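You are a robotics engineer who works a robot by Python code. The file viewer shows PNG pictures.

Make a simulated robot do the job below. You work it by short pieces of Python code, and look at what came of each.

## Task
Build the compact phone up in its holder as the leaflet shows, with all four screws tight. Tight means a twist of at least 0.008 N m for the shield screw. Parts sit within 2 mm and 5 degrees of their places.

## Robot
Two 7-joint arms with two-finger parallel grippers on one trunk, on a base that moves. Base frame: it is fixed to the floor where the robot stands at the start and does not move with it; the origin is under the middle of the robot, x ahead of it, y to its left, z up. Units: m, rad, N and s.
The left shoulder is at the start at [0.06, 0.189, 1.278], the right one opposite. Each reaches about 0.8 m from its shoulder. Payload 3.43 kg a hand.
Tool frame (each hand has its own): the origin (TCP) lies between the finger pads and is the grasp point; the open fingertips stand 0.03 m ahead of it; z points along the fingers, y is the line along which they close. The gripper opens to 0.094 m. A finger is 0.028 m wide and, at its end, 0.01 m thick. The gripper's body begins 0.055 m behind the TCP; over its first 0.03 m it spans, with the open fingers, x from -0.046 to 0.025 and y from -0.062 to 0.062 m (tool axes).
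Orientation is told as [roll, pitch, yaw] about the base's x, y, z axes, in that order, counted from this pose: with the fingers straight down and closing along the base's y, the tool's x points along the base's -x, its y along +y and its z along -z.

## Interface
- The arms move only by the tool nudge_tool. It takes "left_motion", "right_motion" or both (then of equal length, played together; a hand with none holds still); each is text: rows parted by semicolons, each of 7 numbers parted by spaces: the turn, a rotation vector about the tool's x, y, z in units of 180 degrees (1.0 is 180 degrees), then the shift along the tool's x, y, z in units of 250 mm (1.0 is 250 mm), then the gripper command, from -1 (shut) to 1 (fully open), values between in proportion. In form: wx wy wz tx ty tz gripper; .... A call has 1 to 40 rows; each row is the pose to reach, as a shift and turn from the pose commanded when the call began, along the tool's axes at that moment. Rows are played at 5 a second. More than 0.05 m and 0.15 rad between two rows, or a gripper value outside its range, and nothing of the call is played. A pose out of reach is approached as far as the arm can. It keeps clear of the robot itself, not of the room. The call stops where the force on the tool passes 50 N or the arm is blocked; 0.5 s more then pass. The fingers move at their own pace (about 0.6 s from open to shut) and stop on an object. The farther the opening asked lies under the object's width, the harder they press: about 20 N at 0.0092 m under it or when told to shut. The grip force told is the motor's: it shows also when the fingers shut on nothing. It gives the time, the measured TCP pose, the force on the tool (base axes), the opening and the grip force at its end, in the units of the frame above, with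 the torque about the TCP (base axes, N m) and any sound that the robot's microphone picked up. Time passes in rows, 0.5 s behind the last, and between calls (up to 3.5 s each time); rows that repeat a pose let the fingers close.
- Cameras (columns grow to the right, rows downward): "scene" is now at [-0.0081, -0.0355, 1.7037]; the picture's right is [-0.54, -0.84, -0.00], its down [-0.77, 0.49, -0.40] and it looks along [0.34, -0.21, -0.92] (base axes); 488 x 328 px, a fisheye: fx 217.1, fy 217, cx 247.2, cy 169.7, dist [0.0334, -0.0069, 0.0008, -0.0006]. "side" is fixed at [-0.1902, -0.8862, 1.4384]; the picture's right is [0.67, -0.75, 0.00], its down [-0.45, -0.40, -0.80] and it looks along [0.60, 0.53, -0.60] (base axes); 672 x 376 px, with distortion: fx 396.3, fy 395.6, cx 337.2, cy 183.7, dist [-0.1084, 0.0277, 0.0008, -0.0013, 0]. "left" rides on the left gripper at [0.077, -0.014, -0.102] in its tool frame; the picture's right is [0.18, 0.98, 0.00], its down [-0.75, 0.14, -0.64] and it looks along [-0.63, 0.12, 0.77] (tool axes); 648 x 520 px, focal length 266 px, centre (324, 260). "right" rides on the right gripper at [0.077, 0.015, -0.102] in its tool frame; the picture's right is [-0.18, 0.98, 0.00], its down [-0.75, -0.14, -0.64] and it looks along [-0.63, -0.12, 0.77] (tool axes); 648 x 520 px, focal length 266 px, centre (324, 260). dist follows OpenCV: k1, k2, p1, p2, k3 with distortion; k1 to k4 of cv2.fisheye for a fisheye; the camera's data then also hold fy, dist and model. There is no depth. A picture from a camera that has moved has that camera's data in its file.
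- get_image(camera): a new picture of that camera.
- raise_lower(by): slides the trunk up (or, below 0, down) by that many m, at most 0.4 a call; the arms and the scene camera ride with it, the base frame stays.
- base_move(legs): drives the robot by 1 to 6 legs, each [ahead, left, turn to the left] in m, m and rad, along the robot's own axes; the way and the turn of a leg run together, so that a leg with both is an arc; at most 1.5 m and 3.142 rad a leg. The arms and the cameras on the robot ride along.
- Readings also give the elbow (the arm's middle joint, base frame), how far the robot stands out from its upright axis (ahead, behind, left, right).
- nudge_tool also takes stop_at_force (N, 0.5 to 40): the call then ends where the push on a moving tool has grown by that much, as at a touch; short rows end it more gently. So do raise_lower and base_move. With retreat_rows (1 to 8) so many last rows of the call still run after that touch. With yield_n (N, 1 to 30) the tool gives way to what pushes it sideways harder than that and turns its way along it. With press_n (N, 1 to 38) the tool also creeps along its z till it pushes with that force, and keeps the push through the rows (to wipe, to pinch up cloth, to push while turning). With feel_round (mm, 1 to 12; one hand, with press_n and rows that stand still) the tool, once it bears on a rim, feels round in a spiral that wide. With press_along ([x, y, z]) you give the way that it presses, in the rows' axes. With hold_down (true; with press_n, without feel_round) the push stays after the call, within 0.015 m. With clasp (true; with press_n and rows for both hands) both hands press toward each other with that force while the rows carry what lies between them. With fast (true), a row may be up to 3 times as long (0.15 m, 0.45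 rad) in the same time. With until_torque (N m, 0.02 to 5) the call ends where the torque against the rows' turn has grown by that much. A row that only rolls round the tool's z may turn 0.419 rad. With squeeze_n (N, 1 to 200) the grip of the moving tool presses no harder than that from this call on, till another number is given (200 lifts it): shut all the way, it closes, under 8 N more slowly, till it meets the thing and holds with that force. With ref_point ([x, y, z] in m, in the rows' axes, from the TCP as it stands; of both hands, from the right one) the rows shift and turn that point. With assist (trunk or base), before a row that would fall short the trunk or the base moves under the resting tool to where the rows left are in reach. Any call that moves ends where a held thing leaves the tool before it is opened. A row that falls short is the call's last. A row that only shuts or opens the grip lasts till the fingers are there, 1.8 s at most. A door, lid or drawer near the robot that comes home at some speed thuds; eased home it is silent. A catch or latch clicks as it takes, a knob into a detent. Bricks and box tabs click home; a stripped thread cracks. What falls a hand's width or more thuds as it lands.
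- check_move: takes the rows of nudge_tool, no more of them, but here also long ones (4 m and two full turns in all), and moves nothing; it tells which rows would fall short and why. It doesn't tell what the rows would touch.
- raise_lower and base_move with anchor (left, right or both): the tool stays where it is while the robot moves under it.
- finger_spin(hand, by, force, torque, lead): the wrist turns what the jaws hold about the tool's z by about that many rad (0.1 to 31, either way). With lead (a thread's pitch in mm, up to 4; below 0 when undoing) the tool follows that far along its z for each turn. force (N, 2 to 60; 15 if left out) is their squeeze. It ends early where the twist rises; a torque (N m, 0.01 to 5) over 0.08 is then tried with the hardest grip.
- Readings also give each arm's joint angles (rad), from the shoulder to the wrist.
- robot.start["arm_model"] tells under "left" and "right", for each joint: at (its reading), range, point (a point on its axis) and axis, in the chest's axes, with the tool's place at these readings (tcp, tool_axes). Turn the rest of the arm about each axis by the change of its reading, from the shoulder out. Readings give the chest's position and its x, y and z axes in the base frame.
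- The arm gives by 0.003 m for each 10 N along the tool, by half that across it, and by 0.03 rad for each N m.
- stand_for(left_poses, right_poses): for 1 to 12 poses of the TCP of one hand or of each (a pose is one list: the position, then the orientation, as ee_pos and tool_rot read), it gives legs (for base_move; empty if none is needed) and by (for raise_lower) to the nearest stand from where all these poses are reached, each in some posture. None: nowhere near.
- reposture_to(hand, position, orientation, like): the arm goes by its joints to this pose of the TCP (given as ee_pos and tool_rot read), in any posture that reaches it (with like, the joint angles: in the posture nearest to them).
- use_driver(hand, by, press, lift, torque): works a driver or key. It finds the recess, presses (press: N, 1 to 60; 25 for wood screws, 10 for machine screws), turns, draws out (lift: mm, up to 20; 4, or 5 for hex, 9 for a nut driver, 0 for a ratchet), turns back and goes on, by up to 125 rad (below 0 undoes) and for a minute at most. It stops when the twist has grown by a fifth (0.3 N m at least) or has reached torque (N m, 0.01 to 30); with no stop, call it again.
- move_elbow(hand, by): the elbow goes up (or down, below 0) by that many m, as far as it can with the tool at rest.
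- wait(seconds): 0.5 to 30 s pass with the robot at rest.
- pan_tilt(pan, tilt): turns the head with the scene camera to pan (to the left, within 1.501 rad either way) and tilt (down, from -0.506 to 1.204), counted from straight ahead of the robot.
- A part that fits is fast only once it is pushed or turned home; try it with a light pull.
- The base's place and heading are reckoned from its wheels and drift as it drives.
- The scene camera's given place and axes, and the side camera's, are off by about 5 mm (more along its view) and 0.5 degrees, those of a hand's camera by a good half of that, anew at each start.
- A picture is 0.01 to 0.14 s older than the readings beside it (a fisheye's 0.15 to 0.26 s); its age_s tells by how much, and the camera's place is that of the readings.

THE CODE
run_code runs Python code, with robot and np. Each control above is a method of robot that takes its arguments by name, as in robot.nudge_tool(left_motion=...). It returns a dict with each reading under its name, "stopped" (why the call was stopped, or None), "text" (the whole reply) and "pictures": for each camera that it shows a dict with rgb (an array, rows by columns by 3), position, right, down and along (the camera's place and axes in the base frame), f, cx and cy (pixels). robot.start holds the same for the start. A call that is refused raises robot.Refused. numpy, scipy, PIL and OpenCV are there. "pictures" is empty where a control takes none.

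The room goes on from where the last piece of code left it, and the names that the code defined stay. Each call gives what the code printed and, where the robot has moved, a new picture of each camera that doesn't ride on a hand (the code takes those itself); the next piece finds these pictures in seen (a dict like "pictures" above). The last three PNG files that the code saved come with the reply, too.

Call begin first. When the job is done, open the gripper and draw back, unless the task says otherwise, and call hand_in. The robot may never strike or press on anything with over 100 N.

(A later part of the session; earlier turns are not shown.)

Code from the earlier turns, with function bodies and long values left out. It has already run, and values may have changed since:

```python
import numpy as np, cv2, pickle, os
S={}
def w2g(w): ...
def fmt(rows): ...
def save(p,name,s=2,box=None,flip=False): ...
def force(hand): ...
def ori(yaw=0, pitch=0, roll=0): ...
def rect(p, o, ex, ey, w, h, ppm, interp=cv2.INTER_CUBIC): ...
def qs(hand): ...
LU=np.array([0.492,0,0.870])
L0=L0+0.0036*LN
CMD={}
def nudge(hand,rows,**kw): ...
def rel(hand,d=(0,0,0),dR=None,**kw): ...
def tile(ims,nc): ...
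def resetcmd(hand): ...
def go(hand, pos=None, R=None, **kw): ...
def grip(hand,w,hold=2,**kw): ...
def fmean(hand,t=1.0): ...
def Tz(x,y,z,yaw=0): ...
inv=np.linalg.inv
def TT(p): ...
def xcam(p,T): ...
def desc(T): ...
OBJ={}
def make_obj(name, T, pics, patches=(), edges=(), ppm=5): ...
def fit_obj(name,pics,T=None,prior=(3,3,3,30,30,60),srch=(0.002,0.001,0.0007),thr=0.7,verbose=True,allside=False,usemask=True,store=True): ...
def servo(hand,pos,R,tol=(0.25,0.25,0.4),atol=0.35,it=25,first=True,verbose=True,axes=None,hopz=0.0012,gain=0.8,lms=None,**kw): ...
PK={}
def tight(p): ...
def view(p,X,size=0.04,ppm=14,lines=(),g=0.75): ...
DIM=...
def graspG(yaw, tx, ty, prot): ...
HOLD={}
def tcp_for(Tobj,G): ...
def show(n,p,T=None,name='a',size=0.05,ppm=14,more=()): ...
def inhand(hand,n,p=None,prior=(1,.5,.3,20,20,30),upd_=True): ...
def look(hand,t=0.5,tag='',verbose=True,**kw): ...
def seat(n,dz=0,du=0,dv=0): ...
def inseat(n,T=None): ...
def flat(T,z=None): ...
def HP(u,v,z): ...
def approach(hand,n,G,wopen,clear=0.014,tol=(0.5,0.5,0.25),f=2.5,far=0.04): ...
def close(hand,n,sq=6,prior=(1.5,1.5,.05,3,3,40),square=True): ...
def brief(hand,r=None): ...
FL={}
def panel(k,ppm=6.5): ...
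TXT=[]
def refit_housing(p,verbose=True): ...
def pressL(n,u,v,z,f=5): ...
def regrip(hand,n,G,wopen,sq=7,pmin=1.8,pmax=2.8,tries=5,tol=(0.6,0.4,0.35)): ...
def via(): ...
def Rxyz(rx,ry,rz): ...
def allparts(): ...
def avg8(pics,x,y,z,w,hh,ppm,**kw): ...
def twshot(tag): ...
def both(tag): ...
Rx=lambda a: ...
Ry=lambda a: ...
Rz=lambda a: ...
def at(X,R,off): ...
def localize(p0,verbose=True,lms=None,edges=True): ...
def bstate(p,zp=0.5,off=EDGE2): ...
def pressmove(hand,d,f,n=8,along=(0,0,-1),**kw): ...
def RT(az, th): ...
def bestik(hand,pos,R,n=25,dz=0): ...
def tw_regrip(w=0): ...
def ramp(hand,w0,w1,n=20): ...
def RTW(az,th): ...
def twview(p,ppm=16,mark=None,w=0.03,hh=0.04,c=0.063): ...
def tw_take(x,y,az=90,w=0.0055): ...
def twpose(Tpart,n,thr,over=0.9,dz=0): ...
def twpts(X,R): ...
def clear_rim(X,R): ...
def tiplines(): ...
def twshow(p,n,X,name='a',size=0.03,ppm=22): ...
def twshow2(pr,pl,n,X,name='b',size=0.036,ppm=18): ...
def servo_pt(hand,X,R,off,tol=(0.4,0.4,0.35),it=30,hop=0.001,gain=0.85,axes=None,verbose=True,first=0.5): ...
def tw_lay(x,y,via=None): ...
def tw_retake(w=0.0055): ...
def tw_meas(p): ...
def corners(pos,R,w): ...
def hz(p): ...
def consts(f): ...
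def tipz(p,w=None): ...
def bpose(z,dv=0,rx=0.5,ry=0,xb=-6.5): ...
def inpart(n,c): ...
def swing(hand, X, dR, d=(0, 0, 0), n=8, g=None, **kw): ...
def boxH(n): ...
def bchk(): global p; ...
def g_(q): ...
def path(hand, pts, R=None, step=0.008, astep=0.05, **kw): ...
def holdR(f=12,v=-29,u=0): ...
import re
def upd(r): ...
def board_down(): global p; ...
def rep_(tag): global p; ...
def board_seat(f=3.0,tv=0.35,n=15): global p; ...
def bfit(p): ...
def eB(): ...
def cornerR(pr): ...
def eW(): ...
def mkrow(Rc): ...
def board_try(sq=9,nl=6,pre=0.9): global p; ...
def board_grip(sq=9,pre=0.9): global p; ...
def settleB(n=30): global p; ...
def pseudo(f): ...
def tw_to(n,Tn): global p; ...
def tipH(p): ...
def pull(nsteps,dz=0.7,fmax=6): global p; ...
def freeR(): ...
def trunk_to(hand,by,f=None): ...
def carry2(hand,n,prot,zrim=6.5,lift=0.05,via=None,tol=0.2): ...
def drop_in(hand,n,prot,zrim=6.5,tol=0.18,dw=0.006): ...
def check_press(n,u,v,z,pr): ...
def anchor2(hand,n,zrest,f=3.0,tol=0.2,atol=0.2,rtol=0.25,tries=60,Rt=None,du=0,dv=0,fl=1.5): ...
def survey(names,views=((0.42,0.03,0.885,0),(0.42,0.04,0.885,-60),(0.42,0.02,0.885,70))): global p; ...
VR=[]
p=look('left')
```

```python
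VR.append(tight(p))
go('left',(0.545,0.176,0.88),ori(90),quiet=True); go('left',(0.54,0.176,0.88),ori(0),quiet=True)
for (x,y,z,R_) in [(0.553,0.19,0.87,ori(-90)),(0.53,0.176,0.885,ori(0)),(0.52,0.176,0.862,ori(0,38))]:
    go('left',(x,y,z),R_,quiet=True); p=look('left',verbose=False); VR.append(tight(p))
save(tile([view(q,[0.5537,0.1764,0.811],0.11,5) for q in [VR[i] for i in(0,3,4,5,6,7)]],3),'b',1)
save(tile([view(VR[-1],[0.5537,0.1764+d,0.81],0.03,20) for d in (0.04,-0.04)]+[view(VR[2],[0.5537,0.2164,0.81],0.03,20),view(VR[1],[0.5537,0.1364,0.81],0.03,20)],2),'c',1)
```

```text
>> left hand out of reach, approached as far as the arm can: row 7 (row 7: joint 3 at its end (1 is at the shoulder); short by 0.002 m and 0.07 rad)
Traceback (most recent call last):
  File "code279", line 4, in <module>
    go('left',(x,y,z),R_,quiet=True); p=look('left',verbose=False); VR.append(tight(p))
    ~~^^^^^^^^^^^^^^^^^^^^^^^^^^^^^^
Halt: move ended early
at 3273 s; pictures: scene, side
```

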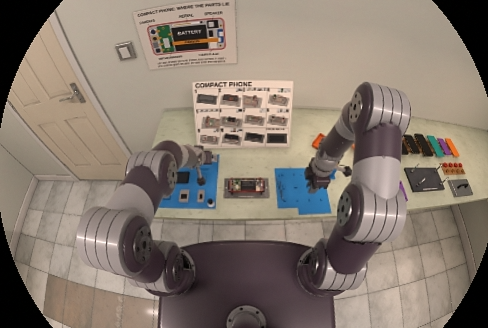

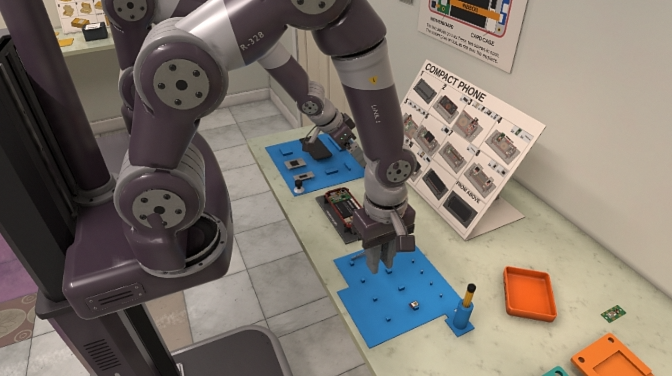

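```python
p=look('left'); VR.append(tight(p)); print(qs('left'))
save(tile([view(q,[0.5537,0.1764,0.811],0.11,5) for q in [VR[i] for i in(0,3,4,5,6,7)]],3),'b',1)
save(tile([view(VR[-1],[0.5537,0.1764+d,0.81],0.03,20) for d in (0.04,-0.04)]+[view(VR[2],[0.5537,0.2164,0.81],0.03,20),view(VR[1],[0.5537,0.1364,0.81],0.03,20)],2),'c',1)
go('left',(0.52,0.176,0.89),ori(0),quiet=True); print(qs('left'))
```

```text
loc left 2146 n 42 med 0.20 d [-0.01 -0.46  0.28 -0.66  0.67 -0.4 ] sd [0.08 0.06 0.07] tcp [520.77 175.82 864.57] [ 0.33 33.53 -0.21]
[-0.038  0.059  1.677  0.777 -0.504  0.045  0.541]
[-0.03   0.698  0.485  1.281 -0.005  0.677  0.04 ]
at 3275 s; pictures: scene, side, b.png, c.png
```

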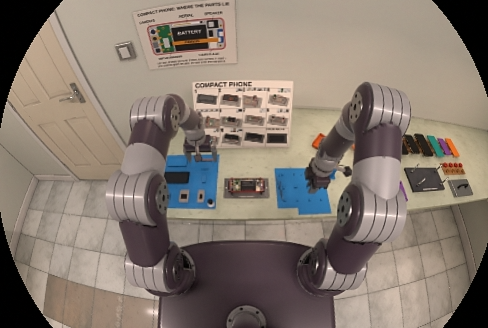

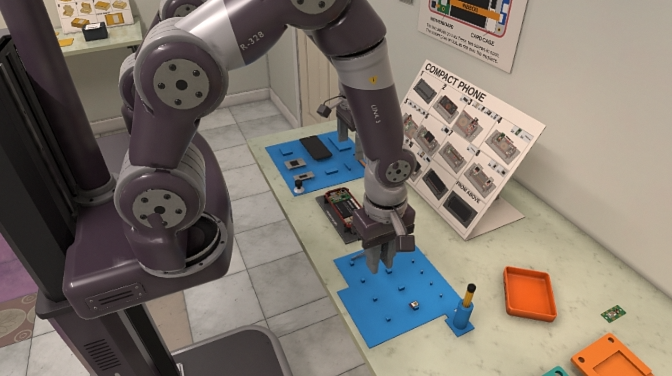

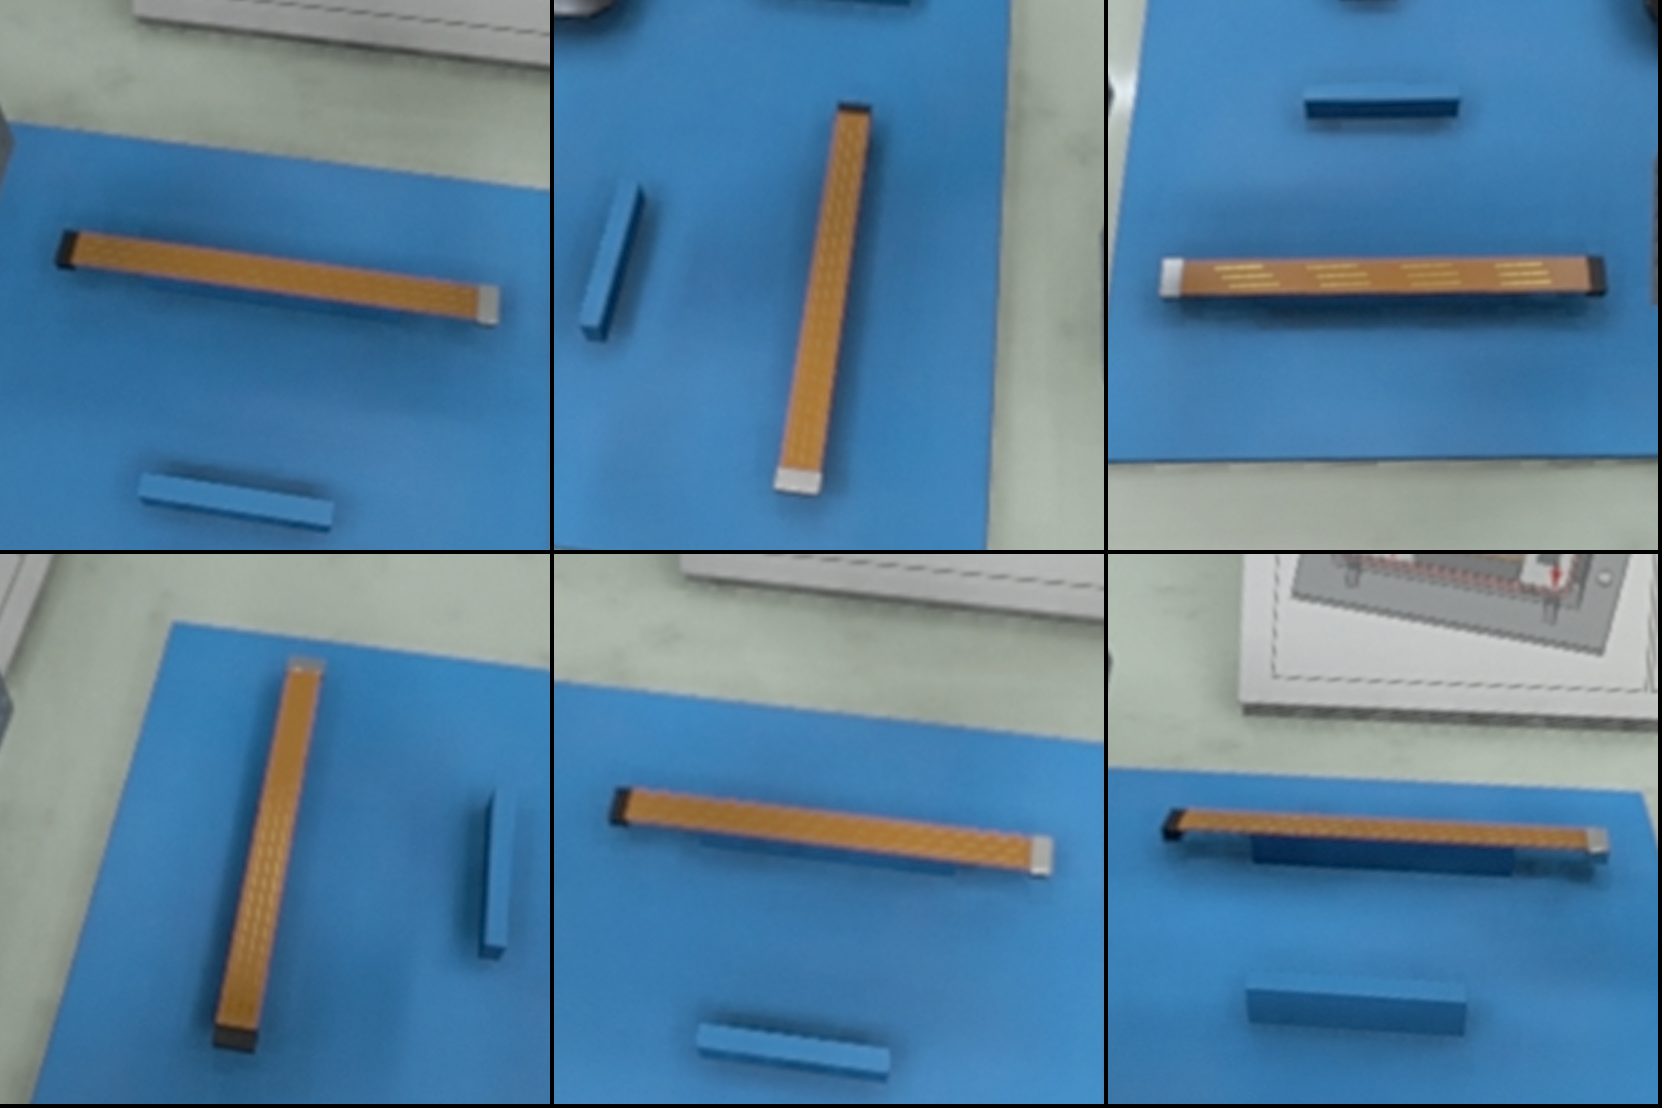

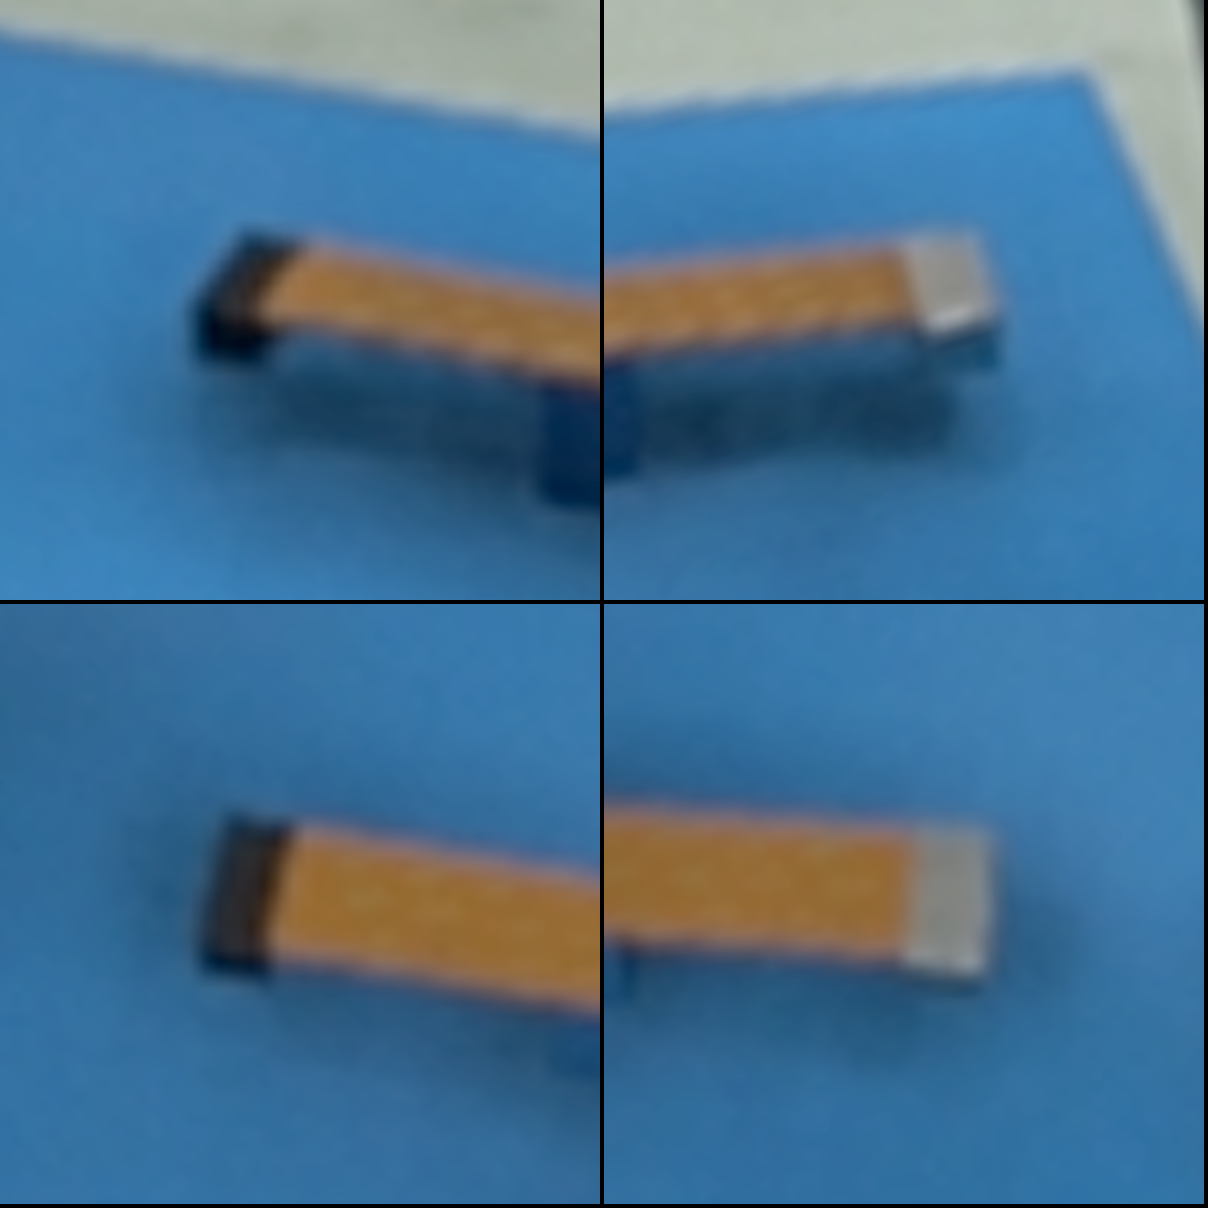

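```python
Tr=Tz(0.5537,0.17644,0.811,np.degrees(-0.00075))
def ruler(M,ppm,step=5):
    M=M.copy(); H,W=M.shape[:2]
    for k in range(-100,101,step):
        u=int(round((W-1)/2+k*ppm)); v=int(round((H-1)/2-k*ppm))
        if 0<=u<W: cv2.line(M,(u,0),(u,10),(255,255,0),1); cv2.putText(M,str(k),(u-9,24),0,0.4,(255,255,0),1,cv2.LINE_AA)
        if 0<=v<H: cv2.line(M,(0,v),(10,v),(255,255,0),1); cv2.putText(M,str(k),(12,v+4),0,0.4,(255,255,0),1,cv2.LINE_AA)
    return M
def plan(pics,T,c,w,h,ppm,ex=(1,0,0),ey=(0,-1,0)):
    VB=[xcam(q,inv(T)) for q in pics]
    return np.mean([rect(q,np.array(c)/1e3,np.array(ex,float),np.array(ey,float),w/1e3,h/1e3,ppm).astype(float) for q in VB],0).astype(np.uint8)
M=plan(VR[:7],Tr,(0,0,0.25),100,16,14,ex=(0,1,0),ey=(1,0,0))
prof=M[80:144].astype(float).mean(0); xs=(np.arange(M.shape[1])-(M.shape[1]-1)/2)/14
d=np.abs(np.diff(cv2.GaussianBlur(prof[None],(0,0),1.5)[0],axis=0)).sum(1)
for a,b in[(-46,-43),(-42,-39),(39,42),(43,46)]:
    m=(xs[:-1]>a)&(xs[:-1]<b); print(round(float(xs[:-1][m][d[m].argmax()]+1/28),2),end=' ')
Hs=OBJ['housing']['T']
go('left',(0.42,-0.03,0.885),ori(0),quiet=True); V2=[]
for (x,y,z,yw) in [(0.41,-0.04,0.875,0),(0.41,-0.04,0.88,-50),(0.41,-0.03,0.88,60)]:
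    go('left',(x,y,z),ori(yw),quiet=True); p=look('left',verbose=False); refit_housing(p,False); V2.append(tight(p))
Hs=OBJ['housing']['T']
save(tile([ruler(M,14)],1),'b',1)
save(tile([ruler(plan(V2,Hs,(-10,-56,1.2),30,24,20),20,2),ruler(plan(V2,Hs,(-10,28,1.2),30,24,20),20,2)],2),'c',1)
```

```text
-44.21 -40.43 40.93 44.5
at 3285 s; pictures: scene, side, b.png, c.png
```

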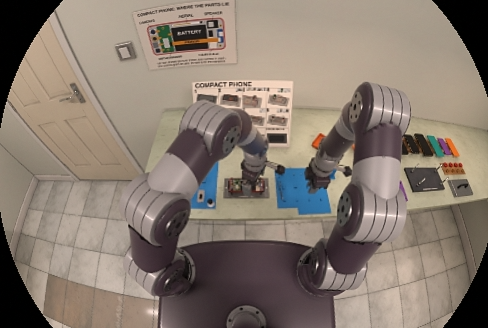

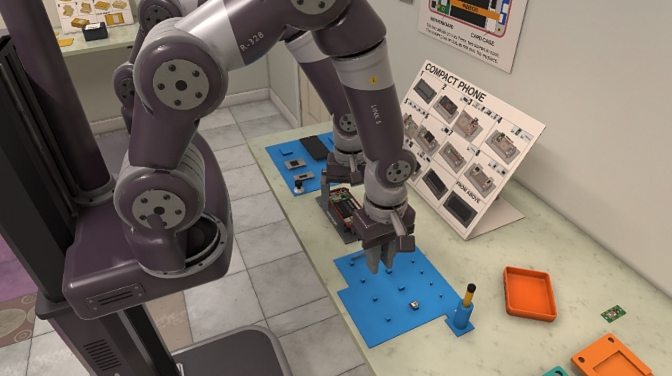

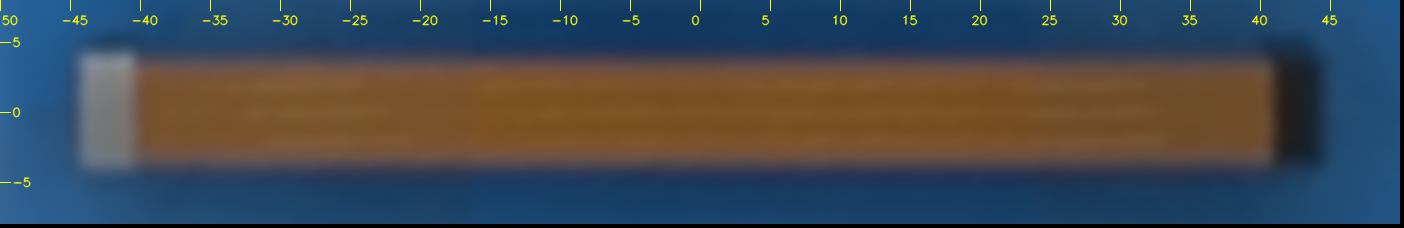

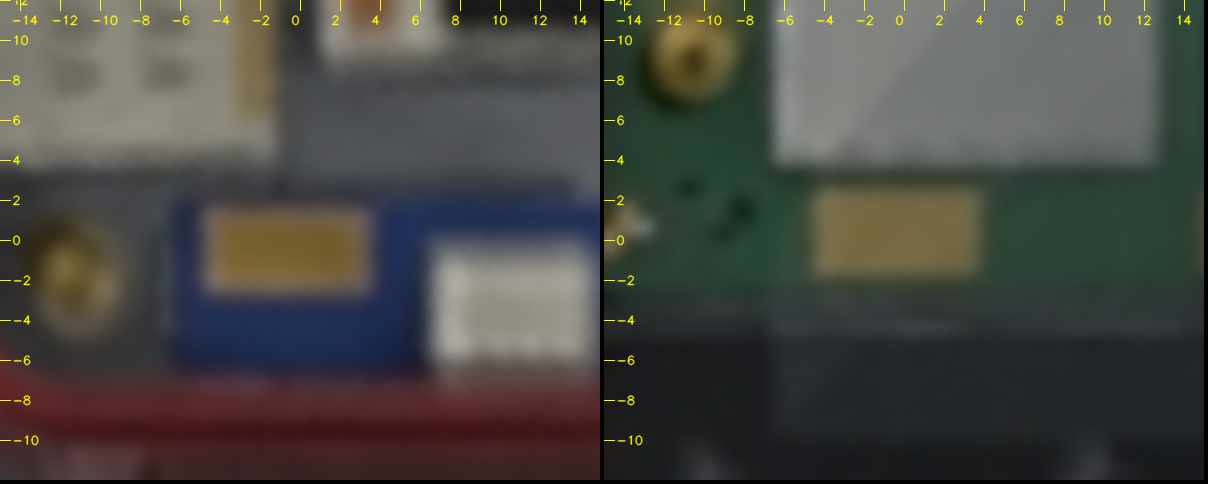

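```python
Tr=Tz(0.5537,0.17664,0.811,-0.04); OR=(-1,0,1)
E=[(sx*3.7,y,0.22,sx,0,2.5,OR) for sx in(-1,1) for y in(-36,-30,-24,-18,-10,0,10,18,24,30,36)]+[(x,40.7,0.25,0,1,1.0,(-1,-0.5,0)) for x in(-1.6,1.6)]+[(x,-40.65,0.25,0,-1,1.0,(-0.3,0.3,1)) for x in(-2.2,0,2.2)]
make_obj('ribbon',Tr,VR[:7],[],E); DIM['ribbon']=(7.6,88.7,0.25); PK['ribbon']=np.array([-10.45,-14.05,7.6,88.7])
T=fit_obj('ribbon',VR[:7],prior=(1,1,.02,1,1,20)); OBJ['ribbon']['T']=flat(T,0.811)
go('left',(0.50,0.12,0.90),ori(90),grip=w2g(0.016),quiet=True)
p=approach('left','ribbon',graspG(90,0,0,-1.7),0.016,tol=(0.6,0.35,0.3))
p=close('left','ribbon',sq=3); print(desc(HOLD['left']))
rel('left',[0,0,0.005],step=0.001,quiet=True); p=inhand('left','ribbon',prior=(1,.5,.5,100,100,30),upd_=False)
save(p,'c',1.5,flip=True)
```

```text
obj ribbon xyz [553.78 176.73 810.93] rx 0.04 ry 0.01 yaw -0.06 | n 170 pat 0 res 0.6 sd [0.01 0.03 0.02 0.77 0.99 0.55]
  servo left it 2 ok err mm [-0.57 -0.45 -0.11] deg [0.17 0.08 0.16] sd [0.04 0.04 0.06] id 2152 F [-0.   0.5  0.1]
  obj ribbon xyz [553.9  176.7  810.99] rx 0.01 ry -0.01 yaw -0.12 | n 20 pat 0 res 0.7 sd [0.03 0.06 0.05 2.   2.   1.35]
  servo left it 1 ok err mm [-0.17  0.57  0.21] deg [-0.01 -0.14 -0.16] sd [0.04 0.04 0.07] id 2154 F [0.2 0.8 0.3]
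left p [0.5522 0.178  0.8379] ypr [89.95 -0.   -0.06] F [0.9 0.5 0.9] w 0.0068 gf 14.3 stop 
  obj ribbon xyz [553.95 176.63 810.99] rx 0.03 ry -0.01 yaw -0.02 | n 11 pat 0 res 1.1 sd [0.16 0.06 0.05 2.99 3.   5.55]
  in hand xyz [ 1.3   0.01 27.62] rx 179.91 ry 0.07 yaw -89.93
xyz [ 1.3   0.01 27.62] rx 179.91 ry 0.00 yaw -90.00
  obj ribbon xyz [553.92 177.05 811.17] rx 2.42 ry -5.00 yaw -0.49 | n 11 pat 0 res 0.3 sd [ 0.15  0.32  0.49 39.88 50.69  6.9 ]
  in hand xyz [ 0.89  0.02 27.66] rx -177.47 ry 5.29 yaw -89.44 w 0.0068
at 3301 s; pictures: scene, side, c.png
```

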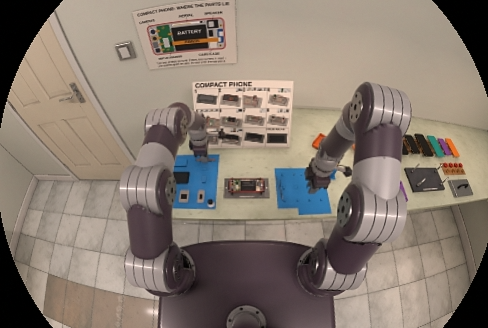

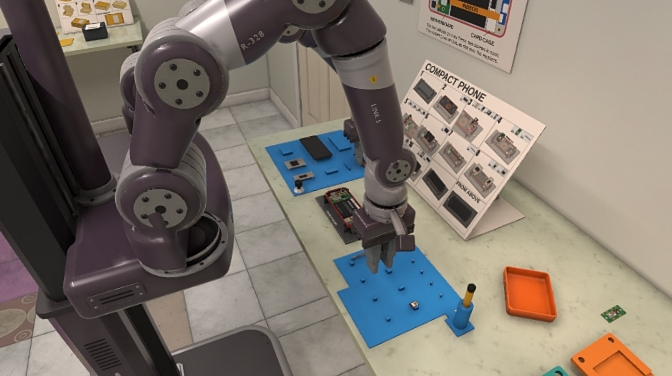

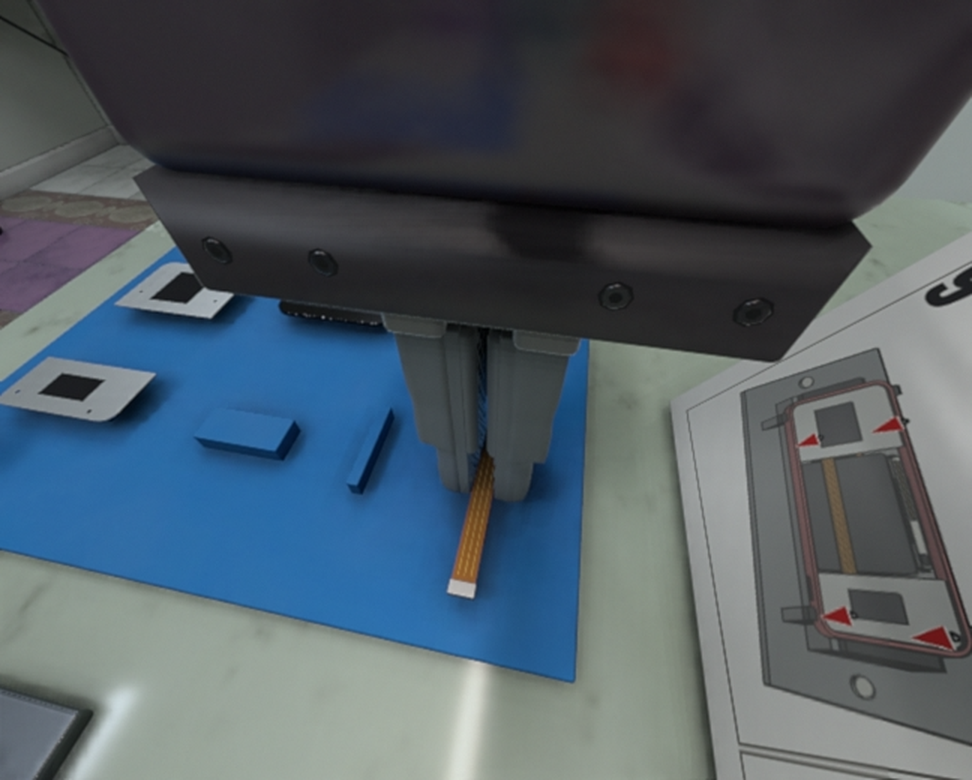

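```python
brief('left'); print(p['tcpv'][0], CMD['left'][0]); 
for t,s in TXT[-6:]: print(t,re.findall(r'left_ee_pos: .*|left_force: .*|left_gripper_.*|chest position.*',s), [l for l in s.split('\n') if ':' not in l])
```

```text
left p [0.5523 0.178  0.838 ] ypr [90.07 -0.06  0.34] F [ -2.1  -0.6 -13.5] w 0.0068 gf 14.4 stop 
[0.5541 0.178  0.8388] [0.5541 0.178  0.8388]
3295.4 ['left_ee_pos: [0.5541, -0.3087, 0.8387]', 'left_force: [-0.1, -0.4, 0.8]', 'left_gripper_width: 0.0161', 'left_gripper_force: 0.1', 'chest position: [-0.0237, -0.2511, 1.1362]'] []
3296.1 ['left_ee_pos: [0.555, -0.31, 0.8396]', 'left_force: [0.5, 0.7, 0.3]', 'left_gripper_width: 0.0161', 'left_gripper_force: 0.0', 'chest position: [-0.0237, -0.2511, 1.1362]'] []
3298.1 ['left_ee_pos: [0.5534, -0.3089, 0.8379]', 'left_force: [1.0, 0.1, 0.9]', 'left_gripper_width: 0.0068', 'left_gripper_force: 14.3', 'chest position: [-0.0235, -0.2511, 1.1362]'] []
3298.6 ['left_ee_pos: [0.5534, -0.3089, 0.8379]', 'left_force: [1.9, 0.1, 0.9]', 'left_gripper_width: 0.0068', 'left_gripper_force: 13.9', 'chest position: [-0.0235, -0.2511, 1.1362]'] []
3300.0 ['left_ee_pos: [0.5535, -0.309, 0.8379]', 'left_force: [0.5, -1.2, -11.2]', 'left_gripper_width: 0.0068', 'left_gripper_force: 13.7', 'chest position: [-0.0224, -0.2517, 1.1372]'] []
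3300.5 ['left_ee_pos: [0.5535, -0.309, 0.838]', 'left_force: [-2.2, 0.3, -13.5]', 'left_gripper_width: 0.0068', 'left_gripper_force: 14.4', 'chest position: [-0.0225, -0.2518, 1.1372]'] []
at 3301 s; pictures: none, as the robot has not moved
```

```python
row=mkrow(CMD['left'][1]); r=robot.nudge_tool(left_motion=fmt([row((0,0,-z),-1) for z in (1,2,3,4,4.5)])); upd(r); resetcmd('left'); print(fmean('left',0.6)); 
p=look('left')
ims=[]
for q in (VR[-1],VR[4],VR[0],VR[6]):
    ims.append(ruler(plan([q],Tz(0.5538,0.1767,0.80285),(0,0,0),70,24,16,ex=(0,1,0),ey=(1,0,0)),16,2))
save(tile(ims[:3],1),'c',1)
```

```text
[-7.4473  0.7686  0.28  ]
  loc left 2157 n 51 med 0.14 d [ 0.64  0.    0.23 -0.66 -0.1   0.38] sd [0.03 0.04 0.06] tcp [554.11 178.01 839.04] [90.04 -0.2   0.42]
at 3303 s; pictures: scene, side, c.png
```

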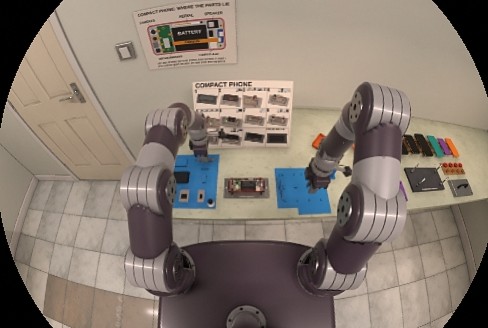

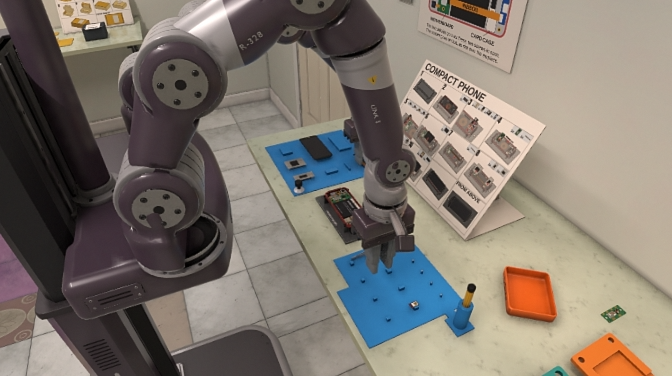

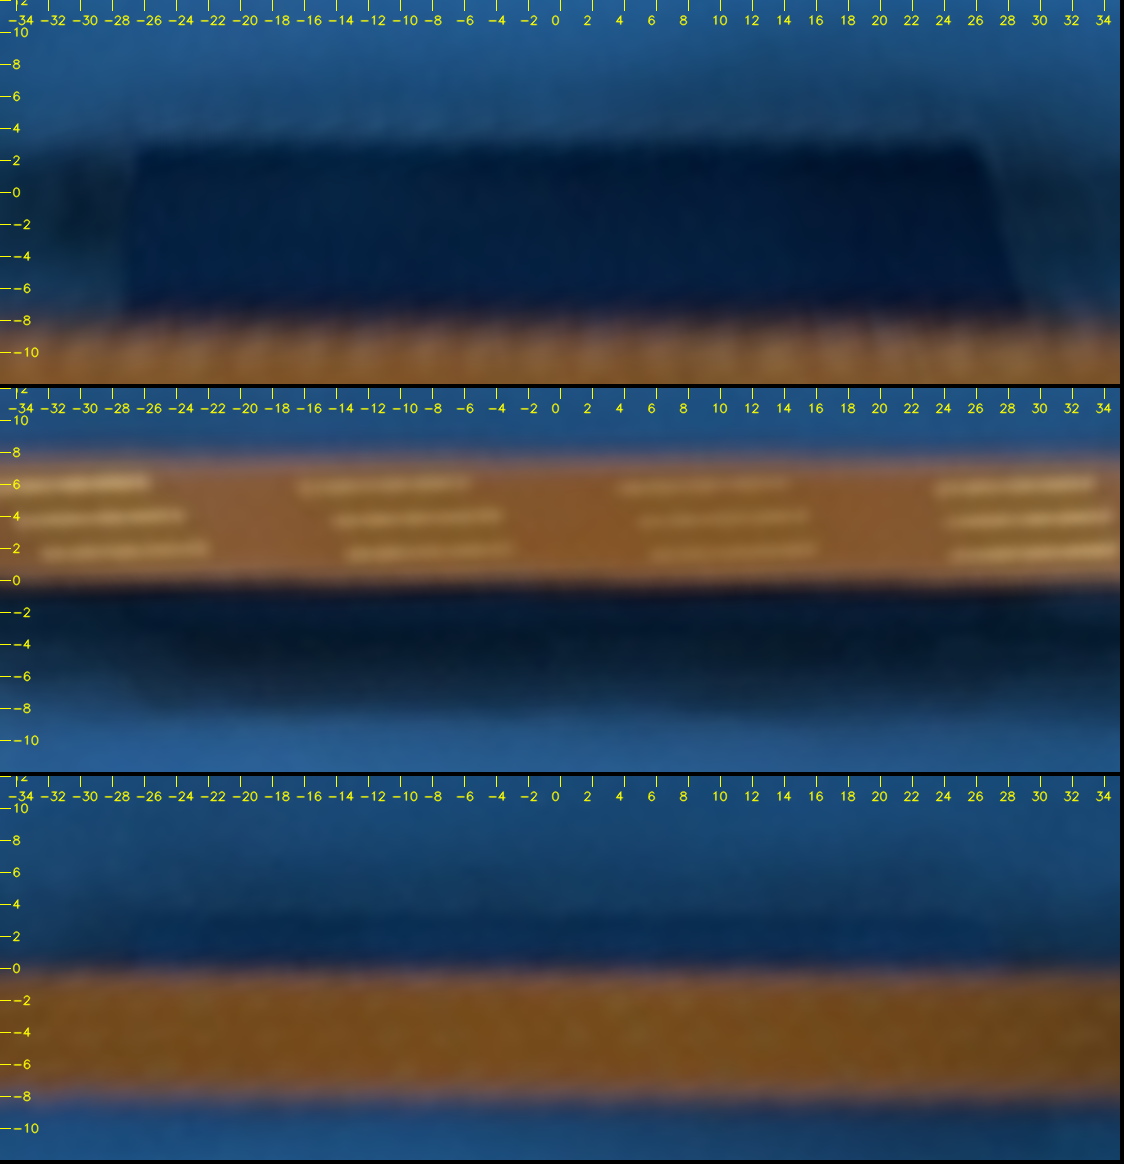

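```python
F=fmean('left',0.5)
for k in range(12):
    if np.abs(F).max()<1.8: break
    row=mkrow(CMD['left'][1]); r=robot.nudge_tool(left_motion=fmt([row(F*[0.13,0.13,0.25],-1)])); upd(r); resetcmd('left'); F=fmean('left',0.5); print(k,np.round(F,1))
grip('left',0.017,hold=2); p=look('left',verbose=False); rel('left',(0,0,0.015),n=4,quiet=True); grip('left',0.06)
p=look('left'); T=fit_obj('ribbon',tight(p),Tr,prior=(1,1,.02,1,1,20)); OBJ['ribbon']['T']=flat(T,0.811); save(p,'c',1.5,flip=True)
```

```text
0 [-2.5  2.7 -3.2]
1 [-2.7  2.8 -0.4]
2 [3.1 2.9 0.1]
3 [ 3.   2.5 -0.9]
4 [2.9 0.5 0. ]
5 [ 2.4 -0.2 -0.1]
6 [ 2.7  0.  -0. ]
7 [2.3 0.3 0.2]
8 [-1.7  0.5 -0. ]
left p [0.5553 0.1799 0.8394] ypr [89.78  0.06 -0.06] F [-0.2  0.1  0.2] w 0.0169 gf 0.0 stop 
left p [0.5528 0.1772 0.8554] ypr [89.78  0.06 -0.06] F [-0.6 -0.9  0. ] w 0.0602 gf 0.1 stop 
  loc left 2159 n 57 med 0.16 d [-0.15  0.62  0.2  -1.86 -1.34 -0.84] sd [0.05 0.04 0.09] tcp [553.76 177.92 855.18] [89.77  0.02 -0.11]
  obj ribbon xyz [553.89 176.66 811.  ] rx 0.01 ry -0.00 yaw -0.11 | n 27 pat 0 res 0.4 sd [0.03 0.05 0.02 0.96 1.   1.09]
at 3317 s; pictures: scene, side, c.png
```

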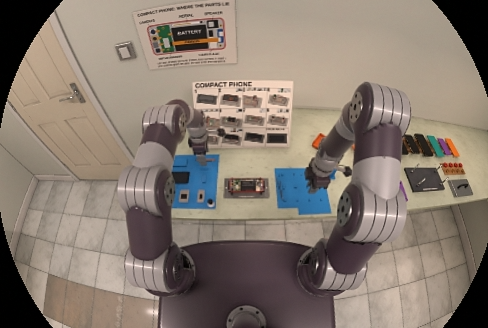

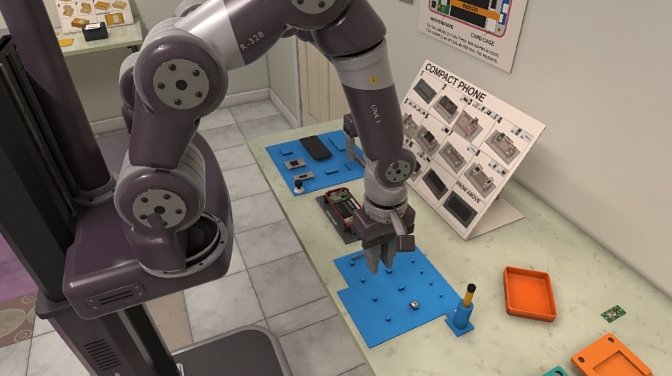

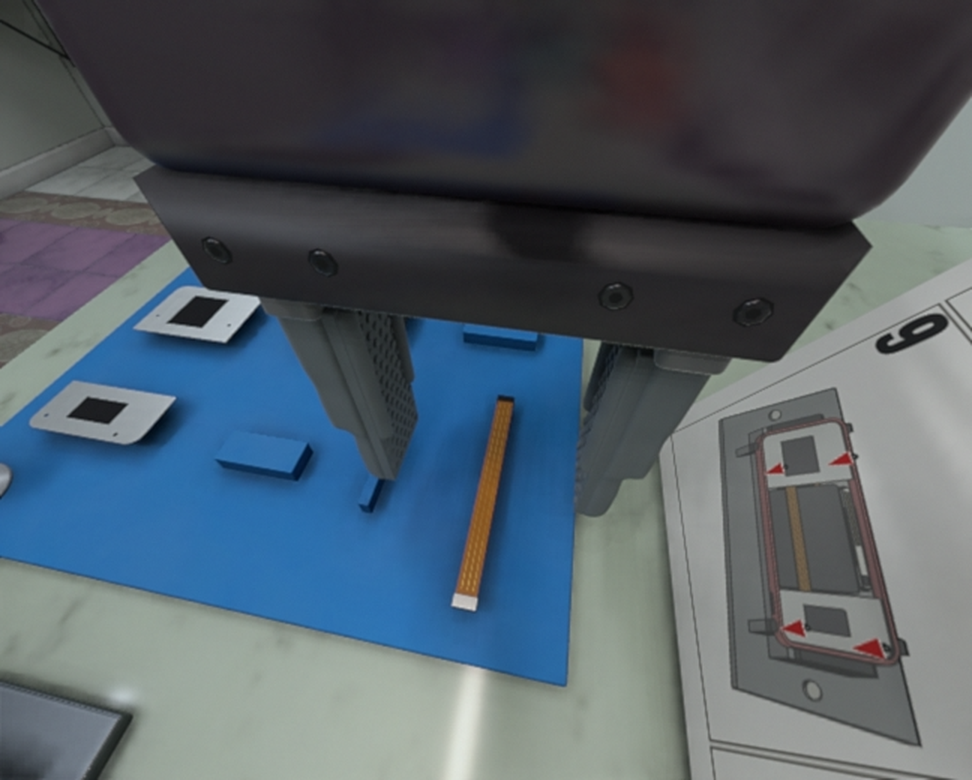

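```python
rel('left',(0,0,0.03),quiet=True); go('left',(0.55,0.1767,0.89),ori(0),grip=1,quiet=True)
p=approach('left','ribbon',graspG(0,0,0,-1.3),0.094,tol=(0.7,0.4,0.3))
p=close('left','ribbon',sq=3); print(desc(HOLD['left']))
assert 0.087<S['left_gripper_width']<0.0895 and np.abs(force('left')).max()<2.5
r=rel('left',[0,0,0.005],step=0.001,quiet=True,stop_at_force=2.5); p=inhand('left','ribbon',prior=(1,.5,.5,30,100,30),upd_=False); print(force('left'))
show('ribbon',p,size=0.11,ppm=6,name='c')
```

```text
servo left it 1 ok err mm [ 0.43 -0.36  0.82] deg [-0.24  0.02  0.1 ] sd [0.05 0.05 0.04] id 2161 F [ 0.1 -0.2  0. ]
  obj ribbon xyz [553.77 176.77 811.  ] rx 0.01 ry 0.01 yaw -0.10 | n 27 pat 0 res 0.3 sd [0.04 0.06 0.05 1.98 1.98 1.5 ]
  servo left it 6 ok err mm [-0.03 -0.21  0.01] deg [0.26 0.12 0.08] sd [0.05 0.05 0.05] id 2168 F [0.  0.2 1. ]
left p [0.5534 0.1765 0.8394] ypr [-0.29 -0.23  0.34] F [-0.5 -1.  -1. ] w 0.0889 gf 1.8 stop 
  obj ribbon xyz [554.89 176.63 810.99] rx -0.01 ry 0.09 yaw 0.23 | n 27 pat 0 res 0.7 sd [0.04 0.06 0.05 2.91 2.93 1.99]
  in hand xyz [-0.38  0.27 28.16] rx 179.71 ry 0.26 yaw 179.46
xyz [-0.38  0.27 28.16] rx 180.00 ry 0.26 yaw 180.00
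  obj ribbon xyz [553.88 177.01 814.94] rx -0.03 ry 0.29 yaw 0.22 | n 27 pat 0 res 0.2 sd [ 0.14  0.19  0.25 16.38 12.72  9.36]
  in hand xyz [-0.33  0.27 28.12] rx 179.68 ry -0.06 yaw 179.48 w 0.0889
[-0.1951 -0.3032  0.1   ]
at 3335 s; pictures: scene, side, c.png
```

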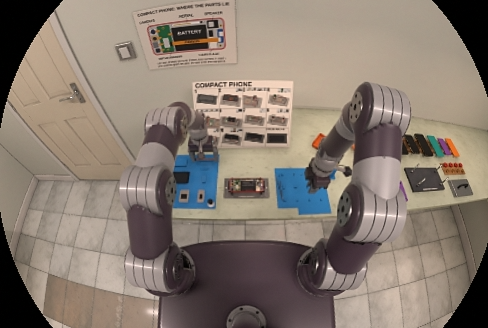

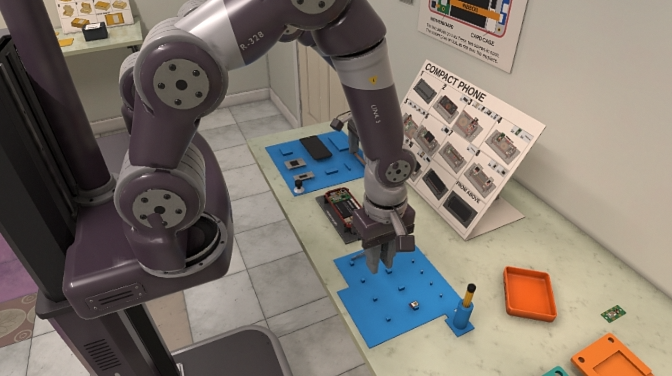

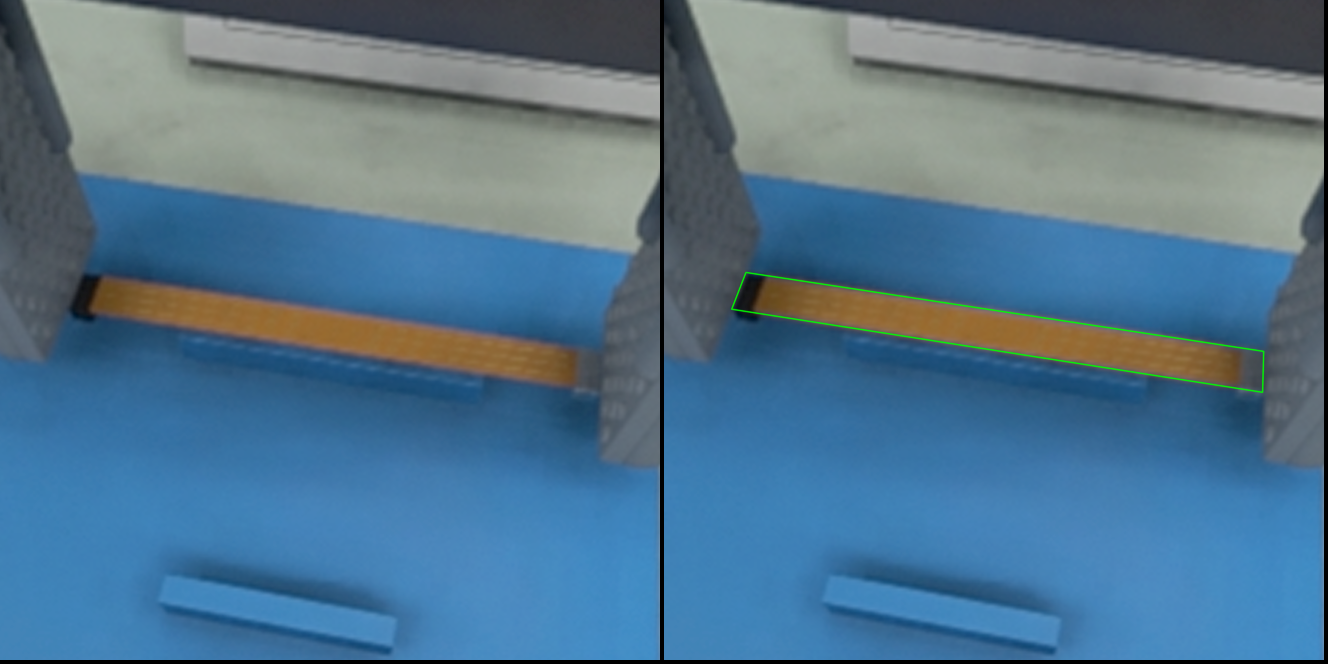

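```python
G=inv(TT(p))@OBJ['ribbon']['T']; G[:3,3]=[-0.00036,0.00027,0.02815]; HOLD['left']=G; print(desc(G))
rel('left',[0,0,0.04],step=0.01,quiet=True)
pos,R=tcp_for(seat('ribbon',14),HOLD['left'])
path('left',[(0.5,0.10,0.885),pos+[0,0,0.008]],R,step=0.012)
p=servo('left',pos,R,tol=(0.6,0.6,0.8),atol=0.3); refit_housing(p); inhand('left','ribbon',p,prior=(1,.5,.05,10,30,30),upd_=False)
pos,R=tcp_for(seat('ribbon',9.6),HOLD['left'])
go('left',pos,R,step=0.001,stop_at_force=2.5,quiet=True)
rel('left',(0,0,-0.0018),n=2,quiet=True)
p=anchor2('left','ribbon',8.45,f=3,tol=0.25,atol=0.2,rtol=0.5); inhand('left','ribbon',p,prior=(1,.5,.05,10,30,30),upd_=False); print(inseat('ribbon'))
show('ribbon',p,size=0.11,ppm=6,name='c')
```

```text
xyz [-0.36  0.27 28.15] rx 179.68 ry -0.06 yaw 179.48
left p [ 0.4092 -0.0157  0.8758] ypr [-0.34  0.4  -0.06] F [ 0.4 -0.  -0.3] w 0.0889 gf 1.8 stop 
  servo left it 1 ok err mm [-0.27 -0.2   0.55] deg [ 0.25 -0.15 -0.2 ] sd [0.04 0.03 0.03] id 2172 F [-0.  -0.7  0.9]
  housing xyz [418.83  -1.55 825.8 ] rx 0.00 ry 0.00 yaw -0.01 n 20
  obj ribbon xyz [408.14 -15.63 840.35] rx 0.49 ry -3.26 yaw -0.04 | n 27 pat 0 res 0.9 sd [ 0.04  0.1   0.05  7.71 13.48  4.3 ]
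  in hand xyz [-0.35  0.2  28.15] rx 179.92 ry 3.04 yaw 179.30 w 0.0889
  anchored after 14 err [ 0.09 -0.25  8.33] deg [-0.26  0.17  0.03] F [-0.4  0.4  4.1] housing xyz [418.94  -1.37 825.8 ] rx 0.00 ry 0.00 yaw 0.22
  obj ribbon xyz [408.64 -15.81 834.14] rx 0.08 ry -3.35 yaw 0.45 | n 27 pat 0 res 0.5 sd [ 0.04  0.1   0.05  7.76 13.21  4.28]
  in hand xyz [-0.37  0.17 28.14] rx -179.99 ry 3.47 yaw 179.27 w 0.0888
xyz [ 0.1  -0.35  8.34] rx 0.08 ry -3.35 yaw 0.24
at 3360 s; pictures: scene, side, c.png
```

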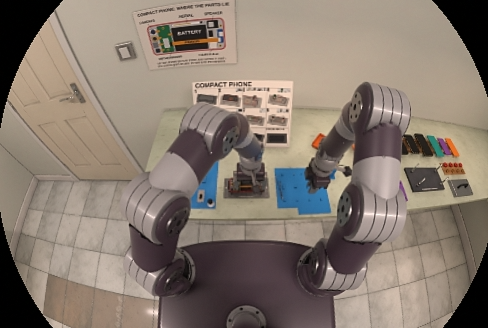

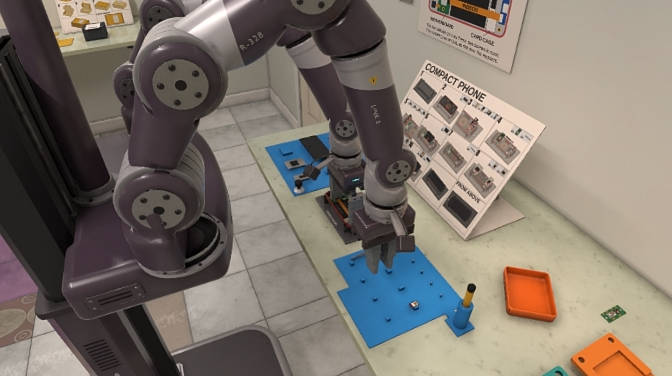

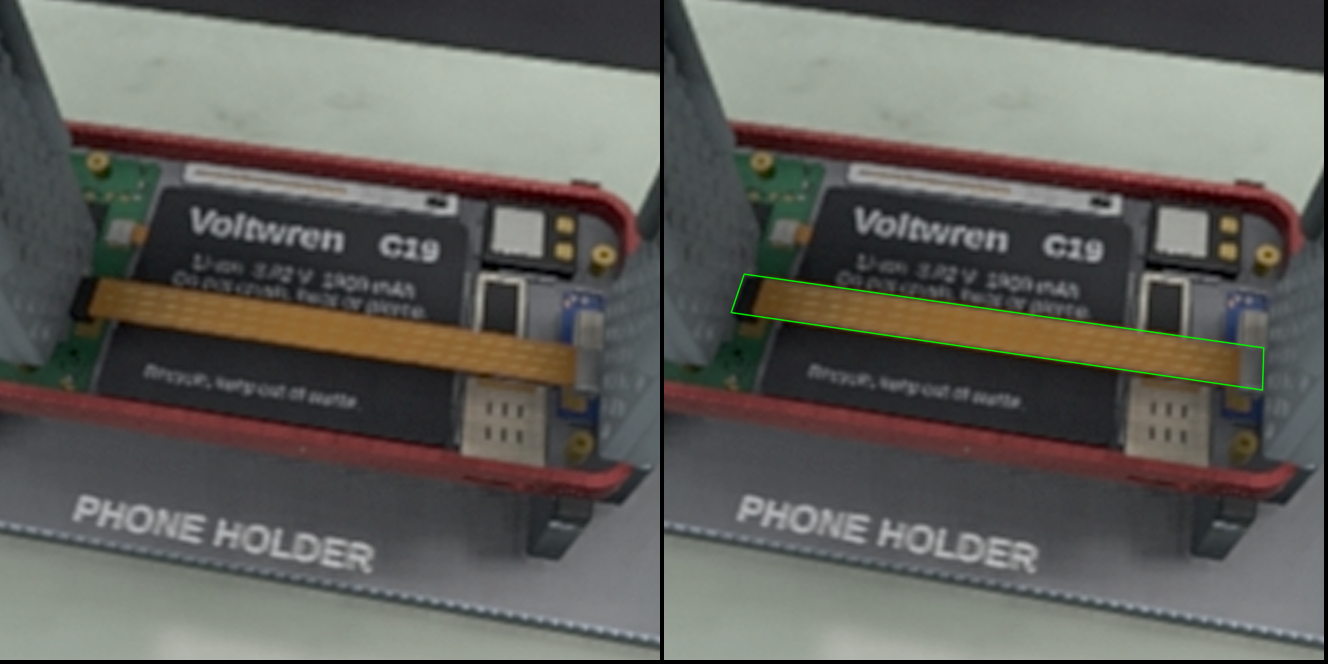

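```python
nudge('left',[np.r_[np.zeros(6),1.0]]*2); F=fmean('left',0.6); print(F)
p=look('left',0,verbose=False); rel('left',(0,0,0.014),step=0.003,quiet=True)
V=[]
for (x,y,z,yw) in [(0.41,-0.015,0.88,0),(0.41,-0.02,0.885,-55),(0.41,-0.015,0.885,65)]:
    go('left',(x,y,z),ori(yw),quiet=True); p=look('left',verbose=False); refit_housing(p,False); V.append(tight(p))
fit_obj('ribbon',V,seat('ribbon',4.3),prior=(1,1,1,20,10,20)); print(inseat('ribbon'))
save(tile([view(q,HP(-10,-14,3),0.11,6) for q in V[:2]],2),'c',1)
```

```text
[ 0.0696  0.2158 -0.01  ]
  obj ribbon xyz [408.25 -15.7  829.95] rx 0.60 ry -0.95 yaw 0.39 | n 81 pat 0 res 0.7 sd [0.03 0.03 0.07 2.27 8.08 0.99]
xyz [-0.14 -0.2   4.15] rx 0.60 ry -0.95 yaw 0.10
at 3371 s; pictures: scene, side, c.png
```

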